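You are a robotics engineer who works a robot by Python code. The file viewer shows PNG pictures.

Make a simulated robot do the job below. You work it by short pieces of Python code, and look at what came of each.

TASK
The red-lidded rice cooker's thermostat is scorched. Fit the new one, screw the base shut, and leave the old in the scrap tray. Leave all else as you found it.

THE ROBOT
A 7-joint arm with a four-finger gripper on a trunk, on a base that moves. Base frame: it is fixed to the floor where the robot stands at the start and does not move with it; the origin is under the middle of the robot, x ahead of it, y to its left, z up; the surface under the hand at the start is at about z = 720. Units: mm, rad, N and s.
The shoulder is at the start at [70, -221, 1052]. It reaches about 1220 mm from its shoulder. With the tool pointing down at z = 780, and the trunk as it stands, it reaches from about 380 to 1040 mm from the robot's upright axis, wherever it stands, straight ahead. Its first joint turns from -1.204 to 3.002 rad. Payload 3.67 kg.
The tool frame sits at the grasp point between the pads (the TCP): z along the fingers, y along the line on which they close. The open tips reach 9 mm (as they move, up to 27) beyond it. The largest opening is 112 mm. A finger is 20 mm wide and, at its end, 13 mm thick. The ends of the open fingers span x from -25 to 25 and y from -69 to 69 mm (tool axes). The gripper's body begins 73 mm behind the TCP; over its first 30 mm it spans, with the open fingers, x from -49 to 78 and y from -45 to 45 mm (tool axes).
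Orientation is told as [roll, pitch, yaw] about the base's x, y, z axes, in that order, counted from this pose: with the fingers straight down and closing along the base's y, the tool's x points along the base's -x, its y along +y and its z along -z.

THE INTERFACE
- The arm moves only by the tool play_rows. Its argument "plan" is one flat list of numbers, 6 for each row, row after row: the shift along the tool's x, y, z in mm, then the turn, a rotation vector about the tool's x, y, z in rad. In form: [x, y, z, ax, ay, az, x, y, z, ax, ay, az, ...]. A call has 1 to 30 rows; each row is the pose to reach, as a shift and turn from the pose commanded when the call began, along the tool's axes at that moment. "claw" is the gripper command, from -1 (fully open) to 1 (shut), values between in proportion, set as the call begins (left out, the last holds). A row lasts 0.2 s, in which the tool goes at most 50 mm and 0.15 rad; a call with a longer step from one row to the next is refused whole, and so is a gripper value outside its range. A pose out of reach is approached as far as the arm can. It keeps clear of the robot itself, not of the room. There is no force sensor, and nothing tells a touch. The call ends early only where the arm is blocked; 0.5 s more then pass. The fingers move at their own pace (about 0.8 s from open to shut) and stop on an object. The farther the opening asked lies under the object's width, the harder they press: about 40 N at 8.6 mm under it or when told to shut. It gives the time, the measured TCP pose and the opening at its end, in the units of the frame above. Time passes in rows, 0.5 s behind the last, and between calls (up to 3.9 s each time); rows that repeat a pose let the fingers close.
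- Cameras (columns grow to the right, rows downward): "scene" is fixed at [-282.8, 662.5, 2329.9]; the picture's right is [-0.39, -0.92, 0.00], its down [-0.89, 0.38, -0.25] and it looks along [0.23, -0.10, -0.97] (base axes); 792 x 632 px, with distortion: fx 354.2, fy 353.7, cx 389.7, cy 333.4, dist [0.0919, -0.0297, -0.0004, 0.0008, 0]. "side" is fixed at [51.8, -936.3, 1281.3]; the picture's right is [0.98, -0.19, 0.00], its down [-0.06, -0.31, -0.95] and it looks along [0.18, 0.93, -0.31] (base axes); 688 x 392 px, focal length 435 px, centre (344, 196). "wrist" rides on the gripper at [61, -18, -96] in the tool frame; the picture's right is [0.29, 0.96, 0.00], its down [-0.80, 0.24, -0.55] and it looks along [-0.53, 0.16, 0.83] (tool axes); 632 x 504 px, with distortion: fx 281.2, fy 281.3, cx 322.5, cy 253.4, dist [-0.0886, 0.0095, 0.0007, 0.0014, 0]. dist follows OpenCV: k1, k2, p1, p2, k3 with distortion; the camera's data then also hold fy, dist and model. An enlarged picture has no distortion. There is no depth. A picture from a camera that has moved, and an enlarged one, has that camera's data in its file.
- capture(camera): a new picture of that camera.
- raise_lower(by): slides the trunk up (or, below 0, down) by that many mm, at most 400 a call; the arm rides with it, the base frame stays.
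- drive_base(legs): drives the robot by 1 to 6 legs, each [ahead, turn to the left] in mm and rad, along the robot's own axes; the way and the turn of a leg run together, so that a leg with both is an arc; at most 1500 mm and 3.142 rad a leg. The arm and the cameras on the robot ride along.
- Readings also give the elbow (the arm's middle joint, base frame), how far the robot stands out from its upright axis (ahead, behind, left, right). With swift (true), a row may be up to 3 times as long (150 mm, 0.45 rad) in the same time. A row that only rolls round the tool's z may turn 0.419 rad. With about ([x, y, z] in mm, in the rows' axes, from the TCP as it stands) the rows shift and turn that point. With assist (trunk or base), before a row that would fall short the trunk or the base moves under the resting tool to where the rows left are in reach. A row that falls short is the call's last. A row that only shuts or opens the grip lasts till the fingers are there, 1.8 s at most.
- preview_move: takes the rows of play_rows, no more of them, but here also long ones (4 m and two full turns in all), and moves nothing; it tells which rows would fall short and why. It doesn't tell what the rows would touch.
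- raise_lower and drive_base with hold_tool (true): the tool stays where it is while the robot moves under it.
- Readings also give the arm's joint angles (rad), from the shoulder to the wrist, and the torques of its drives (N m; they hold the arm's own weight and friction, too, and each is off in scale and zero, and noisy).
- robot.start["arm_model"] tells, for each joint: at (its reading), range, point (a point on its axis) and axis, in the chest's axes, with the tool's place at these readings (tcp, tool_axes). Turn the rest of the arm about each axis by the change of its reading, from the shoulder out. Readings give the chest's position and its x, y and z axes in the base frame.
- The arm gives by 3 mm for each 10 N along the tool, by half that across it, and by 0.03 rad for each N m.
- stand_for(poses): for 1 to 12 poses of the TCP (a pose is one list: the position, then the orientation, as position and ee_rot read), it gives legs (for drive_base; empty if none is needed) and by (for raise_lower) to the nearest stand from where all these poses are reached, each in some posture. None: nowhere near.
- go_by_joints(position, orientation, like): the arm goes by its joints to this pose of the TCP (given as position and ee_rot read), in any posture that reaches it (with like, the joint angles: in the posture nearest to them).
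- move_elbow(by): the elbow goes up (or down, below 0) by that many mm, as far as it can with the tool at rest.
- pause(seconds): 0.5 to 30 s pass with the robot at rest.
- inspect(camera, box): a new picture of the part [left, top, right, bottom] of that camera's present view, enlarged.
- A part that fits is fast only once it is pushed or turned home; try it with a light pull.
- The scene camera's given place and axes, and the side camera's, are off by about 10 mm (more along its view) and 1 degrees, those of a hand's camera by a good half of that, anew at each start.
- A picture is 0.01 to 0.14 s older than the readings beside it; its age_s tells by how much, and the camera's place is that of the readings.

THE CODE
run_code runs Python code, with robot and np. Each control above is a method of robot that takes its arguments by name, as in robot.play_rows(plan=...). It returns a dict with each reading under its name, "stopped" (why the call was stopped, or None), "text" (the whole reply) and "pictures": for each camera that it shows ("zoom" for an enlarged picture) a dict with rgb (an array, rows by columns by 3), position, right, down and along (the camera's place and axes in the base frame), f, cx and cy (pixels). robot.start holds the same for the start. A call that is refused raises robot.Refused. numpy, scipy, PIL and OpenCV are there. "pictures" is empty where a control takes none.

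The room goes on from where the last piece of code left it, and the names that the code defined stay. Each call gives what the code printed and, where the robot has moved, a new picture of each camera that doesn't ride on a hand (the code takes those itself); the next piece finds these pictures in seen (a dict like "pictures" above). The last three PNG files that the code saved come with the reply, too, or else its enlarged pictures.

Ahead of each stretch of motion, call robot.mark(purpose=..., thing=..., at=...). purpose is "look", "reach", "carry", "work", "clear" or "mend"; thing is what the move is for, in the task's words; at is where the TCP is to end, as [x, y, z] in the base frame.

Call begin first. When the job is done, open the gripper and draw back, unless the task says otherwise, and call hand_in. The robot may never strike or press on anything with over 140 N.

Request:
begin()

```text
The code runs in /workdir/runs/start0.
time_s: 0.0
position: [685.3, -262.8, 1105.3]
ee_rot: [0.001, 0.001, -0.001]
grip_width: 112.3
joint angles: [2.854, 0.082, -0.009, 1.812, -0.089, -1.042, 0.012]
joint torques: [29.61, -5.94, 2.07, -16.23, -0.05, 0.21, 0.0]
elbow: [251.4, -270.3, 1538.6]
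trunk travel left (down, up): [-500.0, 340.0]
robot x, y, heading: [-0.8, 1.2, -0.003]
stands out: [737.0, 280.0, 300.0, 341.0]
chest position: [1.8, -0.6, 1053.2]
chest axes: [[1.0, 0.0, -0.0001], [0.0, 1.0, 0.0003], [0.0001, -0.0003, 1.0]]
at 0 s; pictures: scene, side
```

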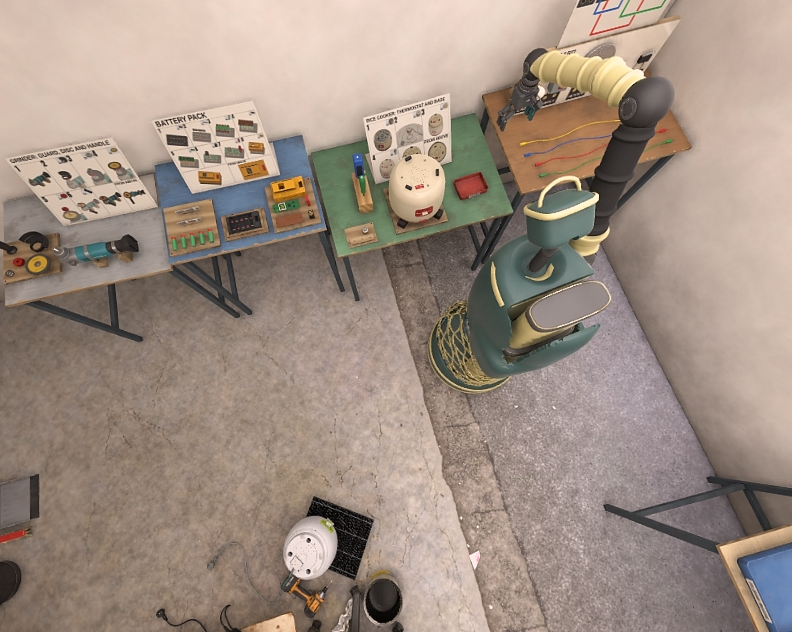

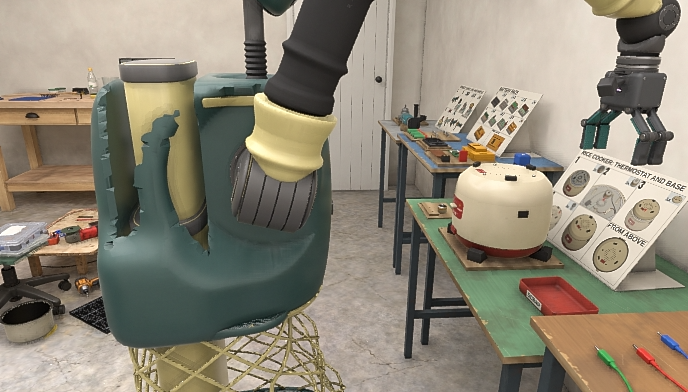

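```python
from PIL import Image
def save(p,name):
    Image.fromarray(p['rgb']).save(name)
r=robot.inspect(camera='scene',box=[330,80,510,260]); save(r['pictures']['zoom'],'a.png')
print(r['text'])
r=robot.inspect(camera='scene',box=[355,88,465,188]); save(r['pictures']['zoom'],'b.png')
r=robot.inspect(camera='side',box=[530,140,688,300]); save(r['pictures']['zoom'],'c.png')
print(robot.start.keys()); print(robot.start['arm_model'])
```

```text
3.68 times; it has an f, cx and cy of its own
dict_keys(['stopped', 'text', 'time_s', 'position', 'ee_rot', 'grip_width', 'joint angles', 'joint torques', 'elbow', 'trunk travel left (down, up)', 'robot x, y, heading', 'stands out', 'chest position', 'chest axes', 'pictures', 'arm_model'])
{'at': [2.85344, 0.08273, -0.00925, 1.8113, -0.08884, -1.04214, 0.01239], 'range': [[-1.15192, 2.96706], [-0.40143, 2.56563], [-2.56563, 2.56563], [0.03491, 2.51327], [-2.86234, 2.86234], [-2.00713, 2.00713], [-3.00197, 3.00197]], 'point': [[69.8, -135.8, 0.1], [69.8, -221.1, 0.2], [114.0, -234.0, 149.2], [252.1, -264.3, 486.6], [403.1, -265.6, 440.6], [685.0, -262.2, 276.0], [685.0, -262.2, 221.0]], 'axis': [[0.0, -1.0, 0.0003], [0.9588, -0.0001, -0.2841], [0.2831, -0.0823, 0.9555], [0.0323, 0.9966, 0.0762], [0.8635, 0.0106, -0.5043], [0.0124, -0.9999, 0.0003], [0.0001, -0.0003, -1.0]], 'slides': [False, False, False, False, False, False, False], 'tcp': [685.0, -262.3, 54.5], 'tool_axes': [[-1.0, 0.0, -0.0001], [0.0, 1.0, -0.0003], [0.0001, -0.0003, -1.0]]}
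at 0 s; pictures: a.png, b.png, c.png
```

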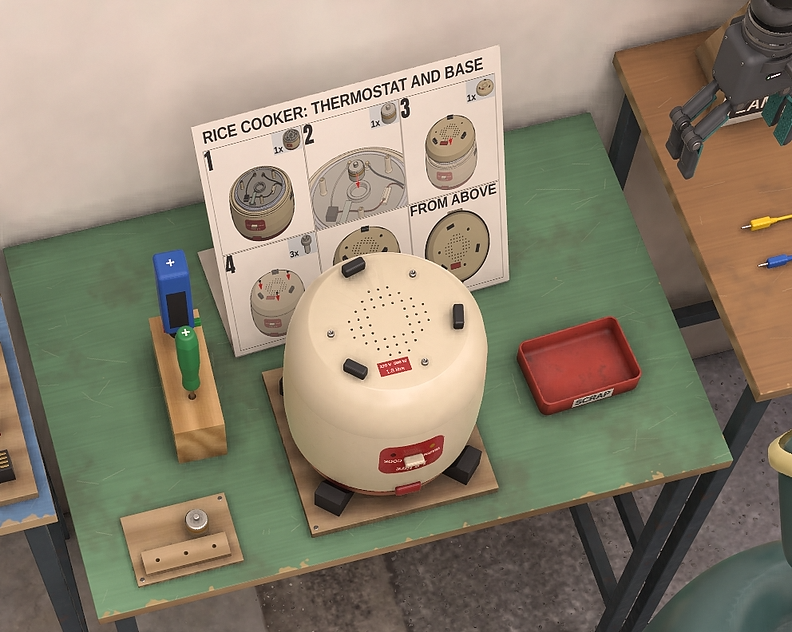

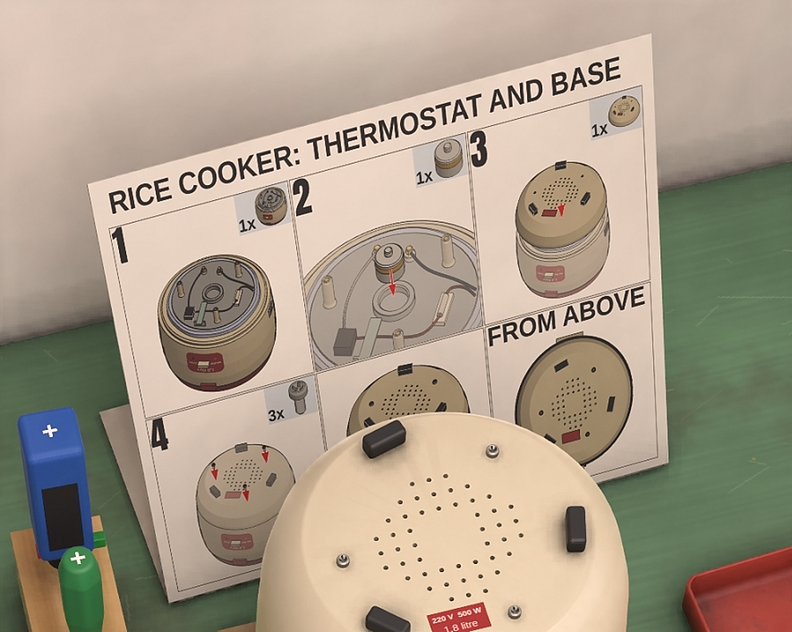

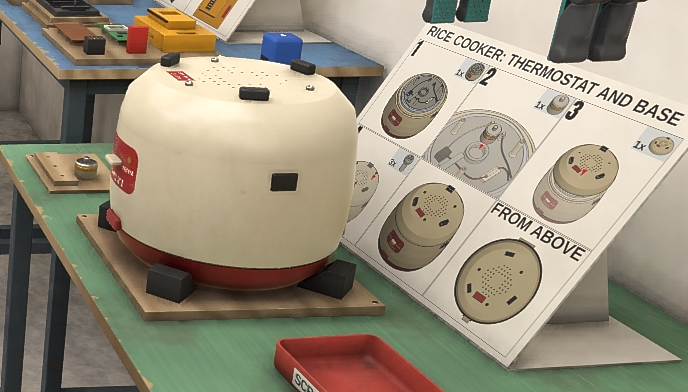

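```python
Z={}
def zoom(cam,box,name):
    r=robot.inspect(camera=cam,box=box); p=r['pictures']['zoom']; save(p,name+'.png'); Z[name]=p; 
    print(name,r['text'],{k:(np.round(v,3) if k!='rgb' else v.shape) for k,v in p.items() if k in('position','right','down','along','f','cx','cy','rgb')})
    return p
zoom('scene',[335,140,395,220],'s_tools')
zoom('scene',[335,210,390,254],'s_new')
zoom('scene',[380,145,460,235],'s_cook')
```

```text
s_tools 8.25 times; it has an f, cx and cy of its own {'position': array([-282.8,  662.5, 2329.9]), 'right': array([-0.387, -0.922,  0.   ]), 'down': array([-0.894,  0.375, -0.246]), 'along': array([ 0.226, -0.095, -0.969]), 'f': np.float64(2921.2), 'cx': np.float64(597.7), 'cy': np.float64(1558.6), 'rgb': (632, 792, 3)}
s_new 14.48 times; it has an f, cx and cy of its own {'position': array([-282.8,  662.5, 2329.9]), 'right': array([-0.387, -0.922,  0.   ]), 'down': array([-0.894,  0.375, -0.246]), 'along': array([ 0.226, -0.095, -0.969]), 'f': np.float64(5130.0), 'cx': np.float64(787.3), 'cy': np.float64(1773.3), 'rgb': (632, 792, 3)}
s_cook 7.28 times; it has an f, cx and cy of its own {'position': array([-282.8,  662.5, 2329.9]), 'right': array([-0.387, -0.922,  0.   ]), 'down': array([-0.894,  0.375, -0.246]), 'along': array([ 0.226, -0.095, -0.969]), 'f': np.float64(2577.2), 'cx': np.float64(178.0), 'cy': np.float64(1341.3), 'rgb': (632, 792, 3)}
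at 0 s; pictures: s_tools.png, s_new.png, s_cook.png
```

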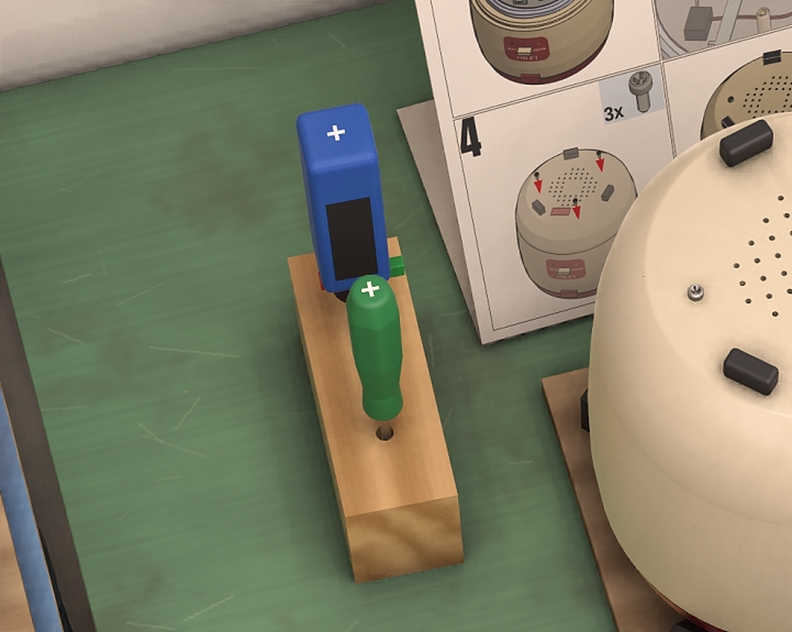

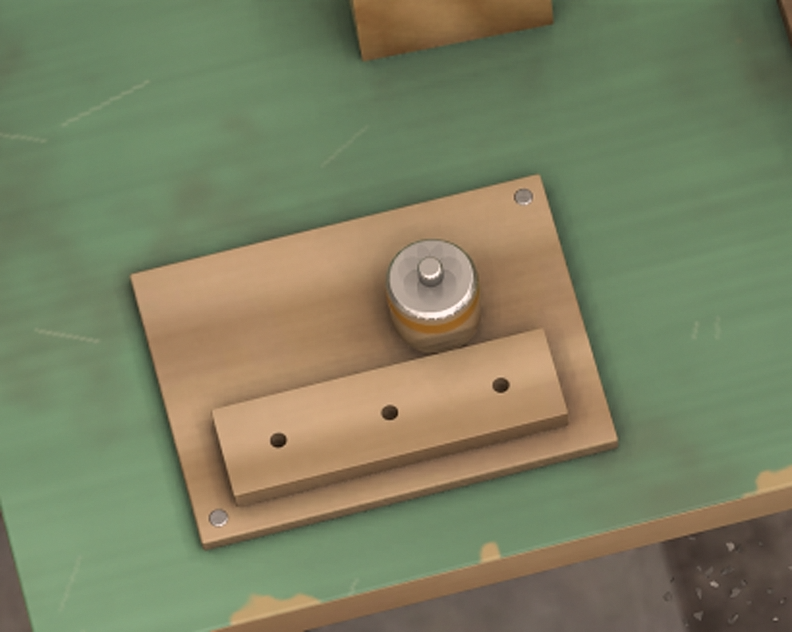

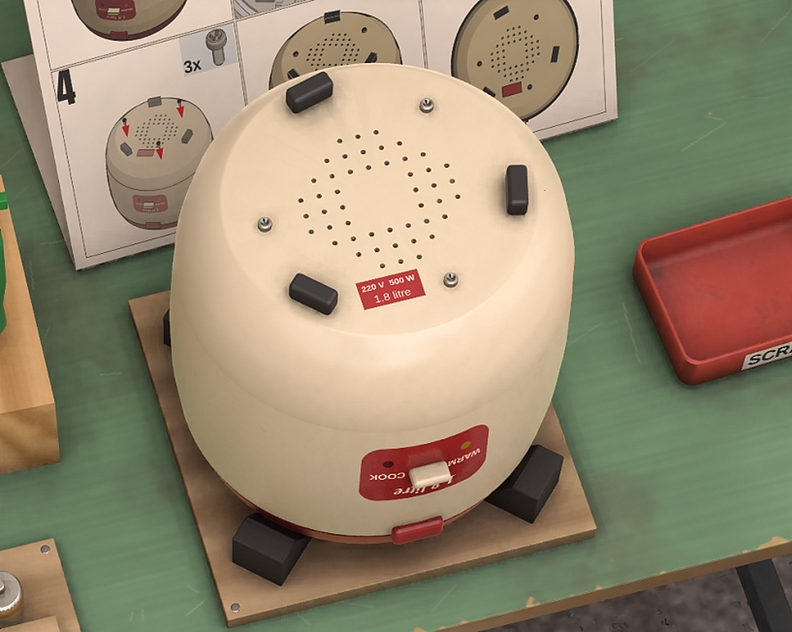

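```python
zoom('side',[440,150,560,270],'d_cook')
zoom('side',[565,150,688,235],'d_card')
zoom('side',[410,185,470,230],'d_new')
```

```text
d_cook 3.27 times; it has an f, cx and cy of its own {'position': array([  51.8, -936.3, 1281.3]), 'right': array([ 0.982, -0.19 ,  0.   ]), 'down': array([-0.06 , -0.309, -0.949]), 'along': array([ 0.181,  0.932, -0.315]), 'f': np.float64(1421.5), 'cx': np.float64(-165.6), 'cy': np.float64(150.3), 'rgb': (392, 688, 3)}
d_card 4.61 times; it has an f, cx and cy of its own {'position': array([  51.8, -936.3, 1281.3]), 'right': array([ 0.982, -0.19 ,  0.   ]), 'down': array([-0.06 , -0.309, -0.949]), 'along': array([ 0.181,  0.932, -0.315]), 'f': np.float64(2006.8), 'cx': np.float64(-898.4), 'cy': np.float64(212.1), 'rgb': (392, 688, 3)}
d_new 8.71 times; it has an f, cx and cy of its own {'position': array([  51.8, -936.3, 1281.3]), 'right': array([ 0.982, -0.19 ,  0.   ]), 'down': array([-0.06 , -0.309, -0.949]), 'along': array([ 0.181,  0.932, -0.315]), 'f': np.float64(3790.6), 'cx': np.float64(-492.3), 'cy': np.float64(95.8), 'rgb': (392, 688, 3)}
at 0 s; pictures: d_cook.png, d_card.png, d_new.png
```

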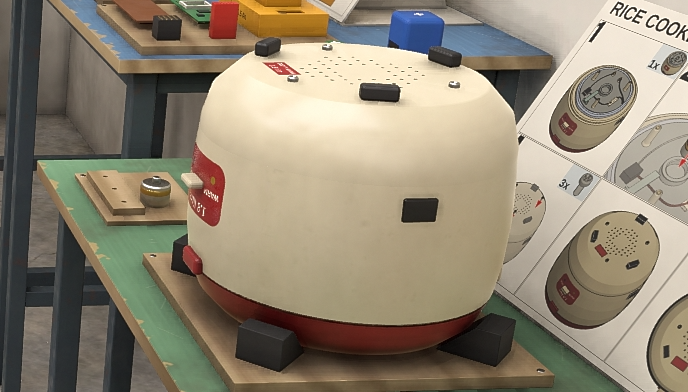

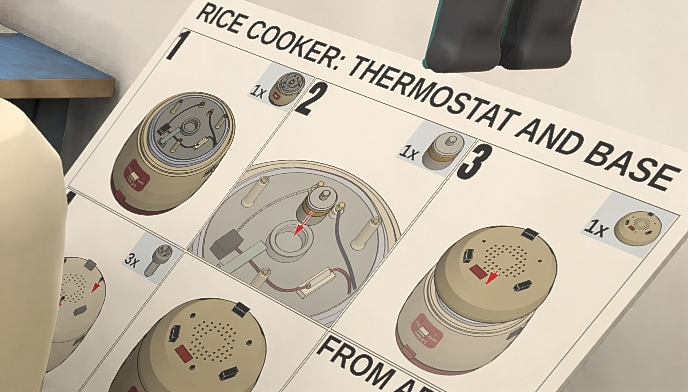

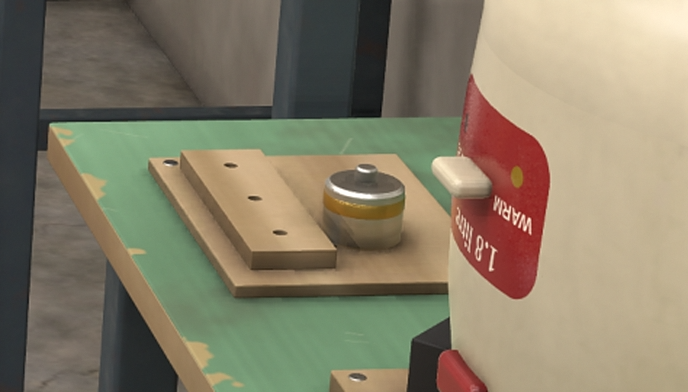

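```python
def ray(p,u,v):
    d=np.array(p['along'])+np.array(p['right'])*(u-p['cx'])/p['f']+np.array(p['down'])*(v-p['cy'])/p['f']
    return np.array(p['position'],float),d/np.linalg.norm(d)
def tri(*obs):
    A=np.zeros((3,3));b=np.zeros(3);R=[]
    for p,u,v in obs:
        o,d=ray(p,u,v);M=np.eye(3)-np.outer(d,d);A+=M;b+=M@o;R.append((o,M))
    x=np.linalg.solve(A,b)
    return np.round(x,1),[round(float(np.linalg.norm(M@(x-o))),1) for o,M in R]
def onz(p,u,v,z):
    o,d=ray(p,u,v);return np.round(o+d*(z-o[2])/d[2],1)
def proj(p,X):
    d=np.array(X,float)-np.array(p['position']);z=d@np.array(p['along'])
    return np.round([p['cx']+p['f']*(d@np.array(p['right']))/z,p['cy']+p['f']*(d@np.array(p['down']))/z],1)
S,D=Z['s_cook'],Z['d_cook']
for n,a,b in [('scrL',(265,224),(327,46)),('scrF',(450,279),(293,78)),('scrB',(426,104),(454,84)),('footR',(517,188),(379,87)),('footL',(313,290),(268,42)),('footB',(309,89),(445,52)),('boardFR',(596,529),(230,388)),('lever',(431,472),(190,178))]:
    print(n,tri((S,*a),(D,*b)))
print('new',tri((Z['s_new'],429,268),(Z['d_new'],366,167)))
for a,b in [((278,440),(231,165)),((389,412),(255,198)),((500,385),(280,232)),((218,517),(171,162)),((618,440),(234,288))]:
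    print('hole',tri((Z['s_new'],*a),(Z['d_new'],*b)))
print('blue',tri((Z['s_tools'],335,132),(D,416,13)))
zoom('scene',[345,148,375,178],'s_blue')
zoom('side',[500,145,545,175],'d_blue')
zoom('scene',[395,113,430,150],'s_card2')
```

```text
scrL (array([698.7, 192.6, 957.9]), [22.6, 22.6])
scrF (array([618.4, 103. , 957.3]), [22.4, 22.4])
scrB (array([739.7,  63.1, 956.3]), [21.7, 21.7])
footR (array([657. ,  39.8, 964.6]), [22.5, 22.5])
footL (array([638.4, 187.3, 966.1]), [22.5, 22.5])
footB (array([773.3, 129.5, 964.2]), [22.3, 22.3])
boardFR (array([537.1,   5.4, 733.9]), [21.2, 21.2])
lever (array([551.6, 138. , 863.8]), [21.9, 21.9])
new (array([643.4, 410.7, 763.7]), [23.3, 23.3])
hole (array([614.4, 480.3, 742.8]), [23.3, 23.3])
hole (array([609.6, 441.1, 742.4]), [23.2, 23.2])
hole (array([604.6, 401.9, 742.2]), [23.3, 23.3])
hole (array([599.2, 509.4, 735.3]), [23.2, 23.2])
hole (array([574.1, 371. , 732.7]), [22.9, 22.9])
blue (array([878.4, 335.1, 948.2]), [21.6, 21.6])
s_blue 15.98 times; it has an f, cx and cy of its own {'position': array([-282.8,  662.5, 2329.9]), 'right': array([-0.387, -0.922,  0.   ]), 'down': array([-0.894,  0.375, -0.246]), 'along': array([ 0.226, -0.095, -0.969]), 'f': np.float64(5659.4), 'cx': np.float64(862.8), 'cy': np.float64(2987.8), 'rgb': (632, 792, 3)}
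d_blue 13.07 times; it has an f, cx and cy of its own {'position': array([  51.8, -936.3, 1281.3]), 'right': array([ 0.982, -0.19 ,  0.   ]), 'down': array([-0.06 , -0.309, -0.949]), 'along': array([ 0.181,  0.932, -0.315]), 'f': np.float64(5685.9), 'cx': np.float64(-1988.4), 'cy': np.float64(666.4), 'rgb': (392, 688, 3)}
s_card2 15.98 times; it has an f, cx and cy of its own {'position': array([-282.8,  662.5, 2329.9]), 'right': array([-0.387, -0.922,  0.   ]), 'down': array([-0.894,  0.375, -0.246]), 'along': array([ 0.226, -0.095, -0.969]), 'f': np.float64(5659.4), 'cx': np.float64(41.4), 'cy': np.float64(3461.1), 'rgb': (632, 792, 3)}
at 0 s; pictures: s_blue.png, d_blue.png, s_card2.png
```

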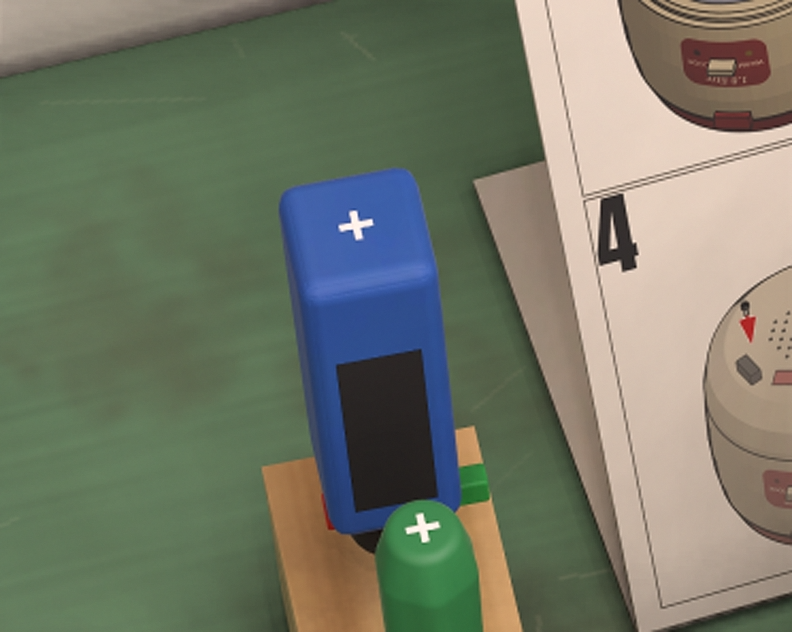

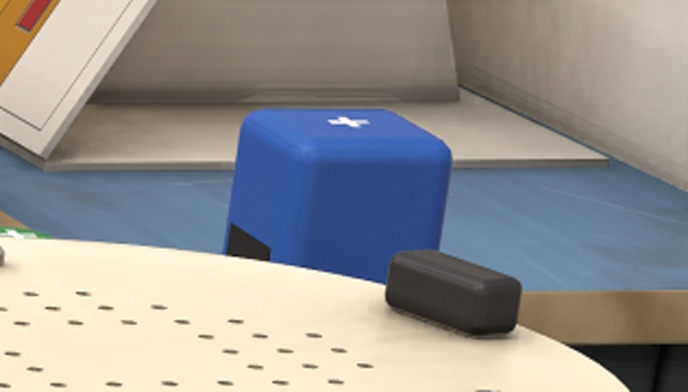

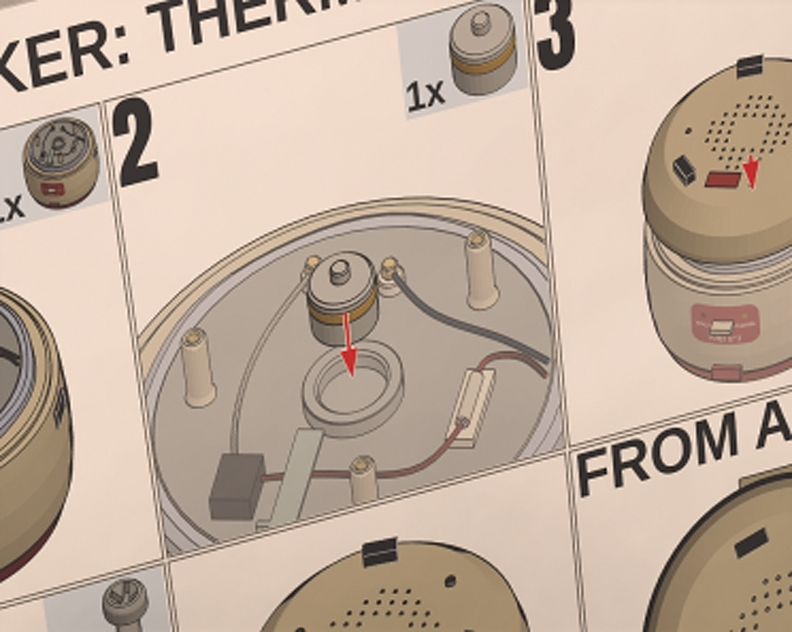

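```python
r=robot.capture(camera='wrist');p=r['pictures']['wrist'];save(p,'w0.png');Z['w0']=p
print(r['text']);print({k:v for k,v in p.items() if k!='rgb'})
zoom('wrist',[0,60,250,300],'w0z')
zoom('scene',[470,20,700,260],'s_arm')
```

```text
taken
{'position': array([ 624. , -281.6, 1202. ]), 'right': array([-0.2872,  0.9579, -0.    ]), 'down': array([0.7978, 0.2393, 0.5534]), 'along': array([ 0.53  ,  0.1589, -0.833 ]), 'f': 281.2, 'cx': 322.5, 'cy': 253.4, 'fy': 281.3, 'dist': array([-0.0886,  0.0095,  0.0007,  0.0014,  0.    ]), 'model': 'radial', 'age_s': 0.129}
w0z 1.76 times; it has an f, cx and cy of its own {'position': array([ 624. , -281.6, 1202. ]), 'right': array([-0.287,  0.958, -0.   ]), 'down': array([0.798, 0.239, 0.553]), 'along': array([ 0.53 ,  0.159, -0.833]), 'f': np.float64(493.6), 'cx': np.float64(712.2), 'cy': np.float64(410.9), 'rgb': (504, 632, 3)}
s_arm 2.77 times; it has an f, cx and cy of its own {'position': array([-282.8,  662.5, 2329.9]), 'right': array([-0.387, -0.922,  0.   ]), 'down': array([-0.894,  0.375, -0.246]), 'along': array([ 0.226, -0.095, -0.969]), 'f': np.float64(981.9), 'cx': np.float64(-117.7), 'cy': np.float64(825.5), 'rgb': (632, 792, 3)}
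at 0 s; pictures: w0.png, w0z.png, s_arm.png
```

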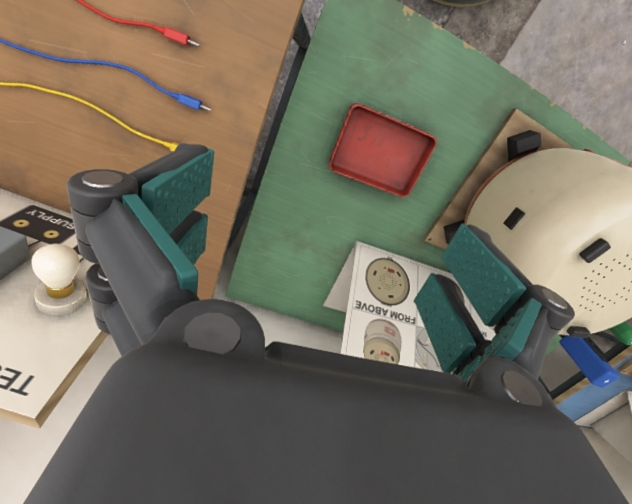

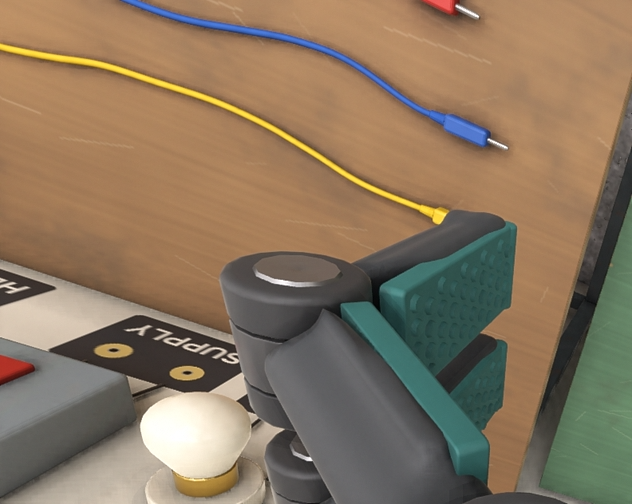

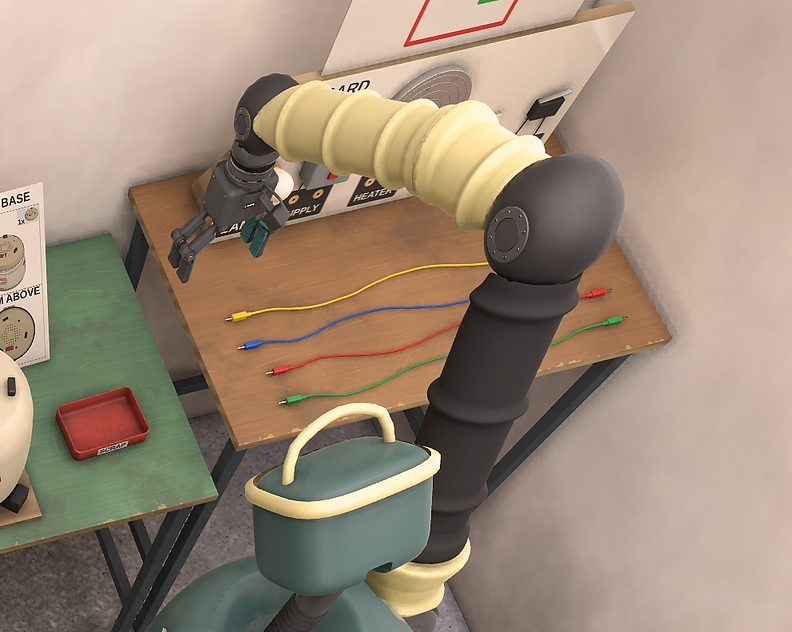

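```python
zoom('wrist',[500,220,632,400],'w0a')
zoom('wrist',[310,80,560,290],'w0b')
zoom('scene',[410,140,520,240],'s_tray')
```

```text
w0a 2.44 times; it has an f, cx and cy of its own {'position': array([ 624. , -281.6, 1202. ]), 'right': array([-0.287,  0.958, -0.   ]), 'down': array([0.798, 0.239, 0.553]), 'along': array([ 0.53 ,  0.159, -0.833]), 'f': np.float64(686.9), 'cx': np.float64(-343.3), 'cy': np.float64(92.5), 'rgb': (504, 632, 3)}
w0b 2.17 times; it has an f, cx and cy of its own {'position': array([ 624. , -281.6, 1202. ]), 'right': array([-0.287,  0.958, -0.   ]), 'down': array([0.798, 0.239, 0.553]), 'along': array([ 0.53 ,  0.159, -0.833]), 'f': np.float64(611.6), 'cx': np.float64(43.7), 'cy': np.float64(419.6), 'rgb': (504, 632, 3)}
s_tray 6.51 times; it has an f, cx and cy of its own {'position': array([-282.8,  662.5, 2329.9]), 'right': array([-0.387, -0.922,  0.   ]), 'down': array([-0.894,  0.375, -0.246]), 'along': array([ 0.226, -0.095, -0.969]), 'f': np.float64(2305.7), 'cx': np.float64(-84.7), 'cy': np.float64(1230.2), 'rgb': (632, 792, 3)}
at 0 s; pictures: w0a.png, w0b.png, s_tray.png
```

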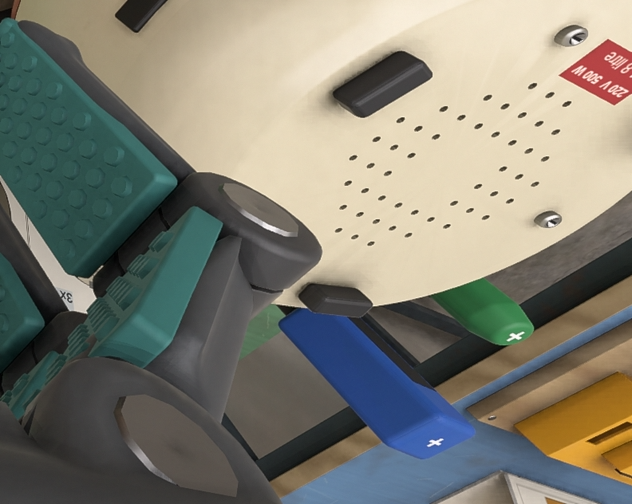

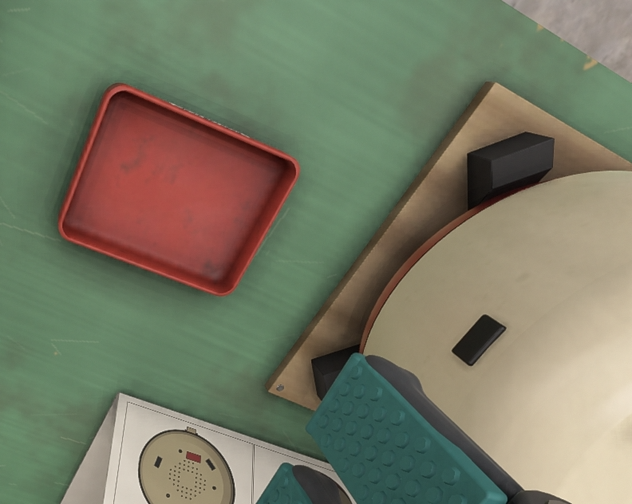

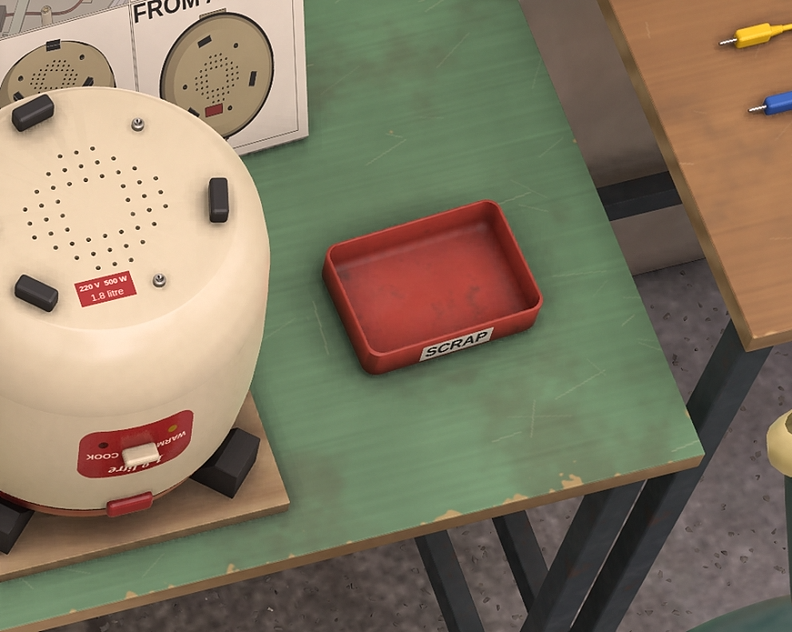

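```python
zoom('side',[560,60,688,180],'d_grip')
zoom('scene',[485,65,560,140],'s_grip')
zoom('side',[470,230,688,360],'d_tray')
```

```text
d_grip 3.27 times; it has an f, cx and cy of its own {'position': array([  51.8, -936.3, 1281.3]), 'right': array([ 0.982, -0.19 ,  0.   ]), 'down': array([-0.06 , -0.309, -0.949]), 'along': array([ 0.181,  0.932, -0.315]), 'f': np.float64(1421.5), 'cx': np.float64(-435.7), 'cy': np.float64(444.3), 'rgb': (392, 688, 3)}
s_grip 8.93 times; it has an f, cx and cy of its own {'position': array([-282.8,  662.5, 2329.9]), 'right': array([-0.387, -0.922,  0.   ]), 'down': array([-0.894,  0.375, -0.246]), 'along': array([ 0.226, -0.095, -0.969]), 'f': np.float64(3161.9), 'cx': np.float64(-741.3), 'cy': np.float64(2295.1), 'rgb': (632, 792, 3)}
d_tray 3.02 times; it has an f, cx and cy of its own {'position': array([  51.8, -936.3, 1281.3]), 'right': array([ 0.982, -0.19 ,  0.   ]), 'down': array([-0.06 , -0.309, -0.949]), 'along': array([ 0.181,  0.932, -0.315]), 'f': np.float64(1312.1), 'cx': np.float64(-349.3), 'cy': np.float64(-102.5), 'rgb': (392, 688, 3)}
at 0 s; pictures: d_grip.png, s_grip.png, d_tray.png
```

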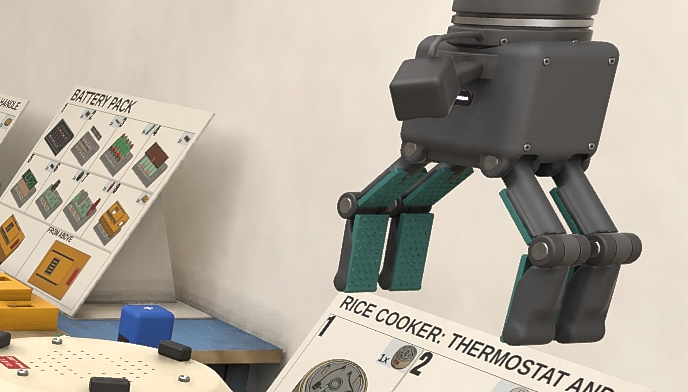

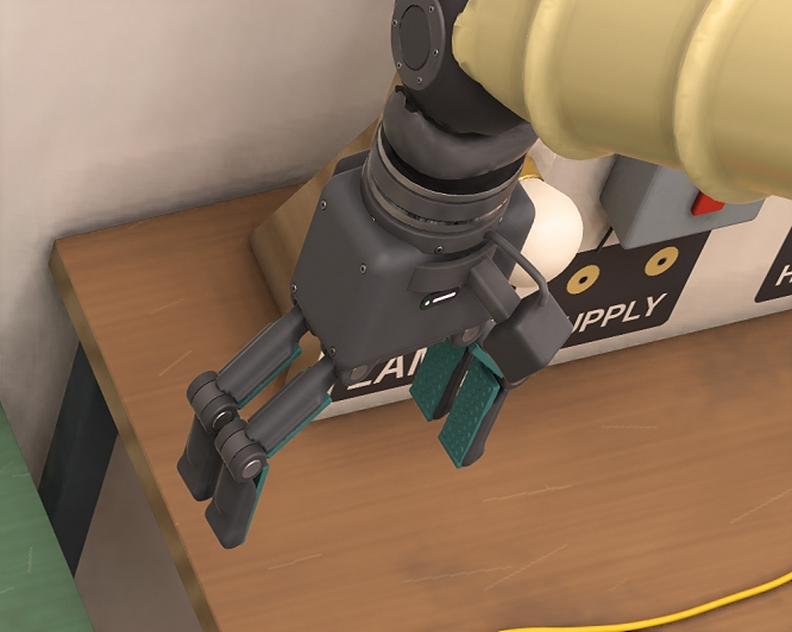

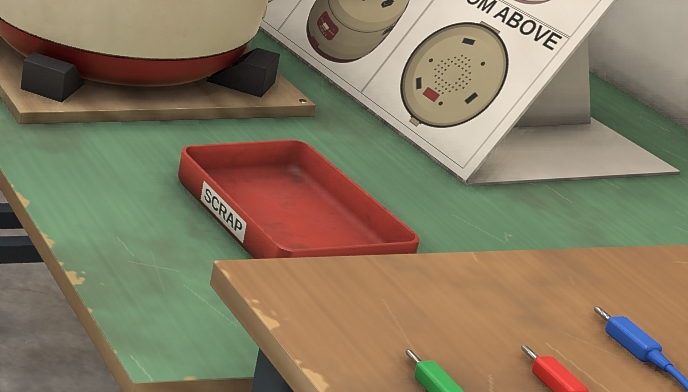

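```python
import cv2
from scipy.spatial.transform import Rotation as Rot
from scipy.optimize import least_squares
R0=np.diag([-1.,1,-1])
def RR(e): return Rot.from_euler('xyz',e).as_matrix()@R0
def EE(R): return Rot.from_matrix(R@R0).as_euler('xyz')
def kind(p):
    P=np.array(p['position'])
    if np.linalg.norm(P-[-282.8,662.5,2329.9])<1: return 'scene'
    if np.linalg.norm(P-[51.8,-936.3,1281.3])<1: return 'side'
    return 'wrist'
COR={'scene':np.zeros(6),'side':np.zeros(6),'wrist':np.zeros(6)}
def cam(p,C=None):
    c=(C or COR)[kind(p)]
    M=np.array([p['right'],p['down'],p['along']],float).T
    U,_,Vt=np.linalg.svd(M);M=U@Vt
    return np.array(p['position'],float)+M@c[3:], M@Rot.from_rotvec(c[:3]).as_matrix()
def Kd(p):
    return np.array([[p['f'],0,p['cx']],[0,p.get('fy',p['f']),p['cy']],[0,0,1.]]),np.array(p.get('dist',np.zeros(5)),float)
def norm_(p,u,v):
    K,d=Kd(p)
    return cv2.undistortPointsIter(np.array([[[u,v]]],float),K,d,None,None,(3,50,1e-9))[0,0]
def ray(p,u,v):
    o,M=cam(p);d=M@np.r_[norm_(p,u,v),1];return o,d/np.linalg.norm(d)
def proj(p,X):
    o,M=cam(p);q=M.T@(np.array(X,float)-o);K,d=Kd(p)
    return np.round(cv2.projectPoints(q.reshape(1,3),np.zeros(3),np.zeros(3),K,d)[0][0,0],1)
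OBS={};FIX={}
def ob(n,*l):
    for t in l: OBS.setdefault(n,[]).append(t if len(t)==4 else t+(1.5,))
def BA(verbose=True):
    names=[n for n in OBS if n not in FIX and len(OBS[n])>1]
    X0=[tri(*[(Z[k],u,v) for k,u,v,s in OBS[n]])[0] for n in names]
    ks=['scene','side','wrist']
    pre={n:[(k,norm_(Z[k],u,v),Z[k]['f']/s) for k,u,v,s in OBS[n]] for n in list(names)+list(FIX)}
    used={k for n in pre for k,_,_ in pre[n]}
    def res(x,det=False):
        C={k:x[6*i:6*i+6] for i,k in enumerate(ks)};r=[];out={}
        cm={k:cam(Z[k],C) for k in used}
        P=dict(FIX);P.update({n:x[18+3*i:21+3*i] for i,n in enumerate(names)})
        for n in pre:
            for k,m,w in pre[n]:
                o,M=cm[k];q=M.T@(P[n]-o);e=(q[:2]/q[2]-m)*w;r+=list(e);out.setdefault(n,[]).append((k,round(float(np.linalg.norm(e)),1)))
        for k,s in zip(ks,[1,1,.55]):
            r+=list(C[k][:3]/(.017*s))+list(C[k][3:]/(np.array([10,10,20])*s))
        return (C,P,out) if det else np.array(r)
    x0=np.r_[np.concatenate([COR[k] for k in ks]),np.concatenate(X0)]
    s=least_squares(res,x0,loss='soft_l1',f_scale=2,x_scale='jac')
    C,P,out=res(s.x,True);COR.update(C)
    if verbose:
        for k in ks: print(k,np.round(np.degrees(C[k][:3]),2),np.round(C[k][3:],1))
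        for n in out: print(n,np.round(P[n],1),out[n])
    return P
ob('scrL',('s_cook',265,224),('d_cook',327,46),('w0a',549,219,3))
ob('scrF',('s_cook',450,279),('d_cook',293,78),('w0a',573,35,3))
ob('scrB',('s_cook',426,104),('d_cook',454,84))
ob('blue',('s_blue',355,225),('d_blue',347,122),('w0a',435,442))
ob('green',('s_blue',422,528),('d_blue',14,236,4),('w0a',516,337))
ob('boardFR',('s_cook',596,529),('w0b',494,82),('d_tray',20,112,2))
ob('boardBRnail',('w0b',280,388),('d_tray',303,100))
ob('cardBR',('w0b',119,393),('s_tray',308,135),('d_tray',466,181))
ob('new',('s_new',429,268,3),('d_new',366,167,3))
for i,(a,b) in enumerate([((278,440),(231,165)),((389,412),(255,198)),((500,385),(280,232)),((218,517),(171,162))]):
    ob('hole%d'%i,('s_new',)+a,('d_new',)+b)
ob('tblFR',('s_tray',704,453,2),('d_tray',133,381,2))
ob('tbl2FL',('s_tray',749,338,3),('d_tray',214,261,2))
ob('plugB',('s_tray',750,111,2),('d_tray',597,309,2),('w0z',506,147,2))
T=np.array(robot.start['position']);R=RR(robot.start['ee_rot'])
for n,t,o in [('f1',(25,56,9),('d_grip',349,291,3)),('f2',(-25,56,9),('d_grip',421,289,3)),('f3',(25,-56,9),('s_grip',459,467,5)),('f4',(-25,-56,9),('s_grip',410,395,5))]:
    FIX[n]=T+R@np.array(t);ob(n,o)
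P=BA()
```

```text
scene [ 0.9  -0.92 -0.57] [-2.5 -3.2 -8.7]
side [-0.3   0.   -0.74] [-1.9  5.4 10. ]
wrist [ 0.27 -0.15 -0.1 ] [-1.   3.9 -8.2]
scrL [727.4 217.5 955.3] [('s_cook', 0.2), ('d_cook', 0.5), ('w0a', 0.3)]
scrF [645.8 126.  954.8] [('s_cook', 0.2), ('d_cook', 0.3), ('w0a', 0.4)]
scrB [770.7  88.4 955.2] [('s_cook', 0.1), ('d_cook', 0.2)]
blue [911.6 363.5 945.8] [('s_blue', 0.1), ('d_blue', 0.1), ('w0a', 0.2)]
green [829.8 376.3 915.7] [('s_blue', 0.1), ('d_blue', 0.4), ('w0a', 0.5)]
boardFR [569.8  25.  728.2] [('s_cook', 0.2), ('w0b', 0.3), ('d_tray', 0.6)]
boardBRnail [831.    1.5 731. ] [('w0b', 0.1), ('d_tray', 0.1)]
cardBR [ 882.1 -134.3  723.2] [('w0b', 0.3), ('s_tray', 0.1), ('d_tray', 0.1)]
new [673.  435.7 755.4] [('s_new', 0.0), ('d_new', 0.1)]
hole0 [643.4 505.4 733.2] [('s_new', 0.1), ('d_new', 0.1)]
hole1 [638.8 465.7 733. ] [('s_new', 0.1), ('d_new', 0.1)]
hole2 [633.9 425.9 733. ] [('s_new', 0.0), ('d_new', 0.0)]
hole3 [627.9 534.6 725.2] [('s_new', 0.0), ('d_new', 0.0)]
tblFR [ 490.9 -303.6  716.2] [('s_tray', 0.3), ('d_tray', 0.2)]
tbl2FL [ 519.9 -321.9  814.3] [('s_tray', 0.3), ('d_tray', 0.2)]
plugB [ 698.9 -412.   822.4] [('s_tray', 0.1), ('d_tray', 0.2), ('w0z', 0.2)]
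f1 [ 660.3 -206.8 1096.4] [('d_grip', 0.4)]
f2 [ 710.3 -206.8 1096.3] [('d_grip', 0.3)]
f3 [ 660.2 -318.8 1096.3] [('s_grip', 0.3)]
f4 [ 710.2 -318.8 1096.2] [('s_grip', 0.8)]
at 0 s; pictures: none, as the robot has not moved
```

```python
zoom('scene',[355,88,465,188],'s_card')
print('cardTL',tri((Z['s_card'],88,184),(Z['d_grip'],338,290)))
ctl=tri((Z['s_card'],88,184),(Z['d_grip'],338,290))[0]
print('cardTR',onz(Z['s_card'],652,33,ctl[2]))
def onplane(p,u,v,P0,n):
    o,d=ray(p,u,v);return np.round(o+d*((np.array(P0)-o)@n)/(d@n),1)
B=Z['s_blue']
for uv in [(280,190),(412,168),(438,275),(305,302)]: print('top',onz(B,*uv,942))
for uv in [(288,257),(398,237),(456,495),(344,517)]: print('block',onz(Z['s_tools'],*uv,790))
for uv in [(355,582),(463,562)]: print('blockbot',onz(Z['s_tools'],*uv,718))
yaw=np.radians(-8);n=np.array([np.cos(yaw),np.sin(yaw),0]);c=P['blue']
for uv in [(337,366),(421,350),(437,497),(356,512),(340,533),(450,513)]: print('front',onplane(B,*uv,c-21*n,n))
for uv in [(487,466),(487,500),(460,470),(324,497),(328,528)]: print('slider',onplane(B,*uv,c,n))
for uv in [(384,434),(382,418)]: print('greenhole',onplane(Z['s_tools'],*uv,P['green'],n))
for nme,a,b in [('footR',(517,186),(379,87)),('footL',(313,288),(268,41)),('footB',(309,87),(445,51))]:
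    print(nme,tri((S,*a),(D,*b)))
for uv in [(326,250),(492,200),(544,300),(372,357)]: print('tray',onz(Z['s_tray'],*uv,745))
A=Z['s_tray']
for uv in [(520,0),(704,453)]: print('table',onz(A,*uv,718))
print(robot.stand_for(poses=[[911,363,900,0,0,-.13],[727,217,1150,0,0,-.13],[646,126,1150,0,0,-.13],[643,505,900,0,0,-.13],[673,436,740,0,0,-.13],[680,-120,760,0,0,-.13]]))
```

```text
s_card 6.71 times; it has an f, cx and cy of its own {'position': array([-282.8,  662.5, 2329.9]), 'right': array([-0.387, -0.922,  0.   ]), 'down': array([-0.894,  0.375, -0.246]), 'along': array([ 0.226, -0.095, -0.969]), 'f': np.float64(2378.2), 'cx': np.float64(262.8), 'cy': np.float64(1592.0), 'rgb': (632, 792, 3)}
cardTL (array([1059.2,  275.1,  982.4]), [3.8, 3.8])
cardTR [1032.4 -147.5  982.4]
top [935.  378.8 942. ]
top [927.2 339.9 942. ]
top [889.1 346.2 942. ]
top [895.3 385.7 942. ]
block [969.5 390.1 790. ]
block [956.8 321.2 790. ]
block [769.8 354.9 790. ]
block [781.6 423.5 790. ]
blockbot [784.2 422.6 718. ]
blockbot [771.5 354.1 718. ]
front [892.6 379.6 915.5]
front [889.1 354.2 914.6]
front [889.2 354.9 850.8]
front [892.7 380.2 852. ]
front [893.5 386.  844.3]
front [888.7 351.5 842.4]
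slider [907.3 332.8 833.7]
slider [907.4 333.9 818.5]
slider [908.5 341.3 834.5]
slider [914.5 384.4 835.8]
slider [914.6 384.7 821.6]
greenhole [830.2 379.3 785.3]
greenhole [830.2 379.2 800.7]
footR (array([686.5,  63.4, 963.1]), [0.1, 0.1])
footL (array([665.7, 211. , 964.6]), [0.2, 0.2])
footB (array([804.2, 155.6, 964.5]), [0.1, 0.1])
tray [760.4 -91.2 745. ]
tray [ 752.  -235.1  745. ]
tray [ 651.  -232.4  745. ]
tray [655.8 -83.4 745. ]
table [ 940.6 -358.9  718. ]
table [ 490.5 -302.6  718. ]
{'stopped': None, 'text': 'legs: [[0.0, 1.25], [237.2, 0.0], [0.0, -0.988]]\nby: 0.0', 'legs': [[0.0, 1.25], [237.2, 0.0], [0.0, -0.988]], 'by': 0.0, 'pictures': {}}
at 0 s; pictures: scene, side, s_card.png
```

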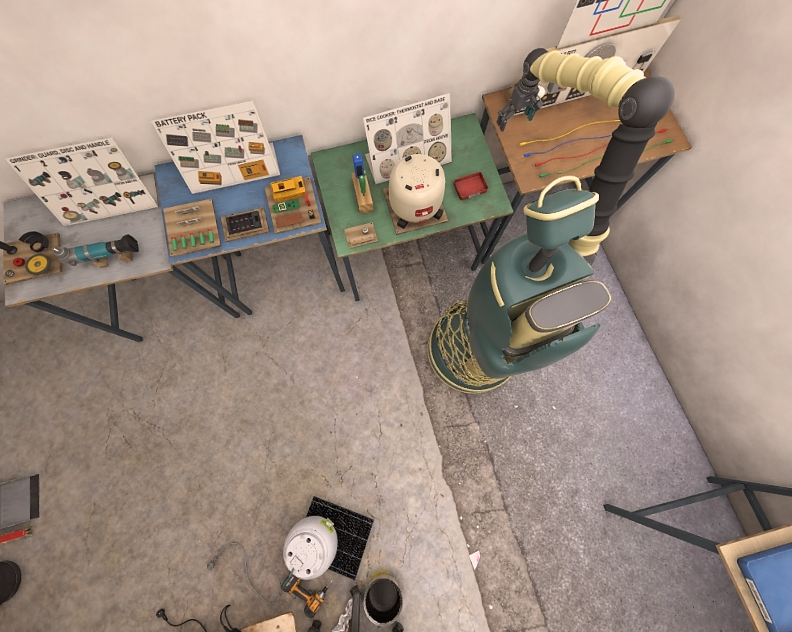

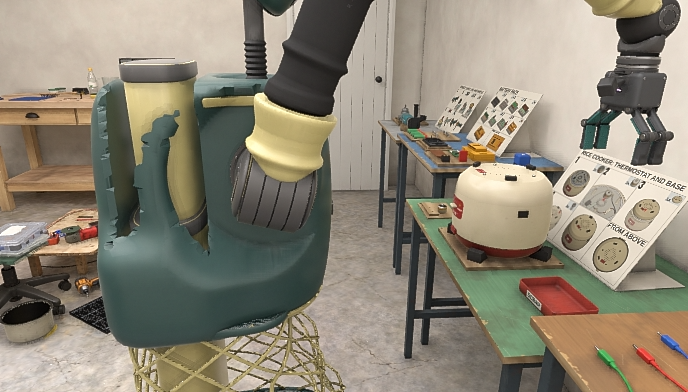

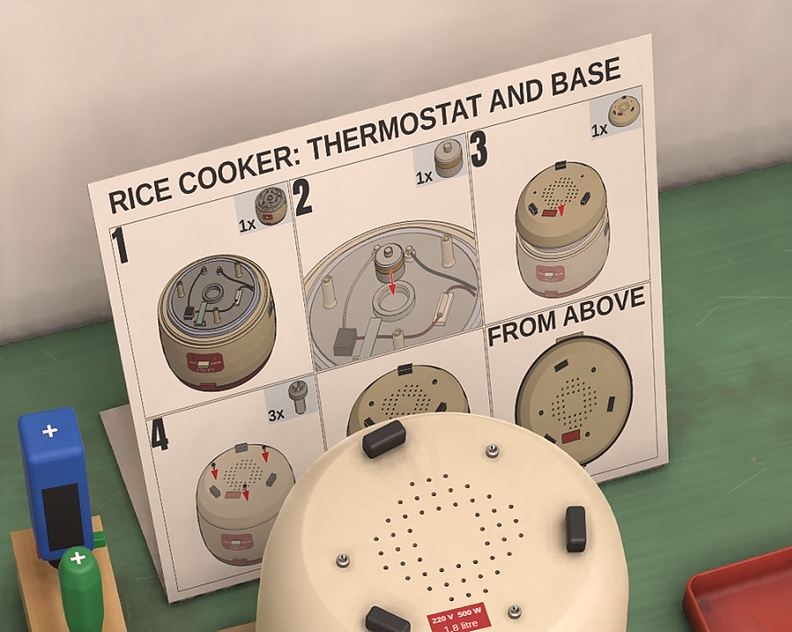

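```python
AM=robot.start['arm_model']
q_at=np.array(AM['at']);QR=np.array(AM['range']);PT=np.array(AM['point']);AX=np.array(AM['axis']);AX/=np.linalg.norm(AX,axis=1)[:,None]
def fk(q,all_=False):
    R=np.eye(3);t=np.zeros(3);pts=[]
    for i in range(7):
        pts.append(R@PT[i]+t)
        Ri=Rot.from_rotvec(AX[i]*(q[i]-q_at[i])).as_matrix()
        t=t+R@(PT[i]-Ri@PT[i]);R=R@Ri
    p=R@np.array(AM['tcp'])+t;Rt=R@np.array(AM['tool_axes']).T
    return (p,Rt,pts) if all_ else (p,Rt)
def ik(p,R,q0,base=(0,0,0),zc=1053):
    Rb=Rot.from_euler('z',base[2]).as_matrix();c=np.array([base[0],base[1],zc])
    pl=Rb.T@(np.array(p)-c);Rl=Rb.T@R
    def f(q):
        a,b=fk(q);return np.r_[a-pl,300*Rot.from_matrix(b@Rl.T).as_rotvec(),.5*(q-q0)]
    s=least_squares(f,np.clip(q0,QR[:,0]+.06,QR[:,1]-.06),bounds=(QR[:,0]+.05,QR[:,1]-.05))
    return s.x,np.linalg.norm(s.fun[:6]),Rb@fk(s.x,True)[2][3]+c
poses={'blue':[911,363,900],'blueup':[911,363,1150],'sL':[727,217,1150],'sF':[646,126,1150],'sB':[770,88,1150],'h0':[643,505,900],'new':[673,436,740],'tray':[680,-150,760],'cook':[715,144,920]}
for base in [(0,0,0),(0,0,.5),(0,0,.8),(60,220,.26),(60,220,.6)]:
    print(base)
    for n,p in poses.items():
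        q,e,el=ik(p,RR([0,0,-.17]),q_at,base);print('  ',n,np.round(q,2),round(e,1),np.round(el))
```

```text
(0, 0, 0)
   blue [ 1.65 -0.35  1.57  0.51 -1.51 -1.56  1.04] 33.2 [ 544.   -8. 1092.]
   blueup [ 1.94 -0.35  1.57  0.44 -1.31 -1.7   0.99] 66.3 [ 514.   -8. 1224.]
   sL [ 2.66 -0.35  0.45  1.26  0.08 -1.3   0.71] 0.0 [ 323.  -27. 1466.]
   sF [ 2.9  -0.34  0.36  1.62  0.24 -1.19  0.51] 0.0 [ 217.  -37. 1518.]
   sB [ 2.68 -0.31  0.23  1.34  0.17 -1.27  0.47] 0.0 [ 323.  -55. 1478.]
   h0 [ 1.69 -0.35  1.57  1.1  -1.46 -1.52  1.62] 33.3 [ 542.   -8. 1110.]
   new [ 1.67 -0.35  1.22  1.07 -1.29 -1.28  1.54] 0.0 [ 545.  -10. 1090.]
   tray [ 2.39 -0.1   0.07  1.96  0.08 -0.42  0.22] 0.0 [ 451. -164. 1405.]
   cook [ 2.54 -0.35  0.38  1.61  0.07 -0.85  0.63] 0.0 [ 372.  -29. 1432.]
(0, 0, 0.5)
   blue [ 2.13 -0.15 -0.04  1.    0.13 -1.13  0.72] 0.0 [ 531.  124. 1295.]
   blueup [ 2.25 -0.12 -0.02  0.71  0.09 -1.54  0.75] 0.0 [ 510.   97. 1349.]
   sL [ 2.78 -0.16 -0.05  1.61  0.18 -1.18  0.61] 0.0 [ 317.   14. 1521.]
   sF [ 2.92 -0.35 -0.27  1.87  0.43 -1.2   0.29] 13.2 [ 212.   58. 1524.]
   sB [ 2.81 -0.03 -0.17  1.67  0.1  -1.15  0.48] 0.0 [ 339.  -53. 1533.]
   h0 [ 2.37 -0.35  0.28  1.37  0.05 -0.94  1.09] 0.0 [ 396.  179. 1376.]
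   new [ 2.2  -0.35  0.16  1.48  0.12 -0.68  0.95] 0.0 [ 442.  200. 1311.]
   tray [ 2.52  0.29 -0.39  2.21  0.03 -0.26  0.16] 0.0 [ 521. -150. 1436.]
   cook [ 2.62 -0.12 -0.08  1.92  0.22 -0.71  0.49] 0.0 [ 395.   29. 1482.]
(0, 0, 0.8)
   blue [ 2.26  0.11 -0.22  1.28  0.13 -0.99  0.68] 0.0 [ 545.  154. 1355.]
   blueup [ 2.44  0.11 -0.22  1.05  0.06 -1.39  0.72] 0.0 [ 504.  111. 1424.]
   sL [ 2.87 -0.04 -0.33  1.77  0.13 -1.13  0.6 ] 0.0 [ 322.   24. 1545.]
   sF [ 2.92 -0.35 -0.64  2.03  0.45 -1.17  0.18] 0.0 [ 192.  105. 1531.]
   sB [ 2.92  0.04 -0.51  1.81  0.08 -1.11  0.43] 0.0 [ 339.  -28. 1552.]
   h0 [ 2.43 -0.27 -0.07  1.59  0.33 -0.86  0.87] 0.0 [ 357.  246. 1409.]
   new [ 2.24 -0.19 -0.1   1.69  0.36 -0.58  0.75] 0.0 [ 434.  265. 1343.]
   tray [ 2.7   0.5  -0.78  2.29 -0.01 -0.2   0.09] 0.0 [ 550. -139. 1445.]
   cook [ 2.69  0.06 -0.37  2.08  0.19 -0.64  0.46] 0.0 [ 415.   49. 1506.]
(60, 220, 0.26)
   blue [ 2.35 -0.2   0.03  1.43  0.15 -0.92  0.51] 0.0 [ 533.  225. 1385.]
   blueup [ 2.54 -0.17  0.04  1.22  0.12 -1.32  0.53] 0.0 [ 469.  193. 1456.]
   sL [ 2.92  0.21  0.27  1.86 -0.28 -1.13  0.78] 0.0 [ 352.  -32. 1543.]
   sF [ 2.92 -0.35 -0.4   1.97  0.45 -1.25 -0.12] 59.3 [ 280.  221. 1526.]
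   sB [ 2.92 -0.06 -0.23  1.83  0.12 -1.11  0.17] 0.0 [ 324.   85. 1552.]
   h0 [ 2.64 -0.35  0.43  1.83  0.12 -0.71  0.88] 0.0 [ 387.  278. 1461.]
   new [ 2.39 -0.35  0.29  1.89  0.11 -0.44  0.78] 0.0 [ 482.  299. 1381.]
   tray [ 2.57  0.4  -0.47  2.18 -0.16 -0.28 -0.02] 0.0 [ 515. -113. 1432.]
   cook [ 2.73 -0.04 -0.07  2.13  0.11 -0.61  0.29] 0.0 [ 414.  103. 1515.]
(60, 220, 0.6)
   blue [ 2.45  0.06 -0.21  1.66  0.13 -0.8   0.48] 0.0 [ 560.  247. 1430.]
   blueup [ 2.68  0.04 -0.23  1.46  0.07 -1.22  0.52] 0.0 [ 477.  200. 1502.]
   sL [ 2.92 -0.32 -0.62  2.02  0.43 -1.16  0.01] 0.0 [ 278.  274. 1534.]
   sF [ 2.92 -0.35 -0.84  2.16  0.44 -1.2  -0.25] 34.2 [ 267.  280. 1533.]
   sB [ 2.92 -0.13 -0.75  1.97  0.27 -1.11 -0.08] 0.0 [ 336.  191. 1553.]
   h0 [ 2.68 -0.29  0.06  2.03  0.38 -0.65  0.65] 0.0 [ 367.  346. 1482.]
   new [ 2.4  -0.16  0.    2.09  0.38 -0.33  0.52] 0.0 [ 503.  359. 1405.]
   tray [ 2.83  0.6  -0.97  2.25 -0.2  -0.23 -0.12] 0.0 [ 543. -101. 1440.]
   cook [ 2.84  0.12 -0.45  2.28  0.06 -0.54  0.25] 0.0 [ 438.  119. 1534.]
at 0 s; pictures: none, as the robot has not moved
```

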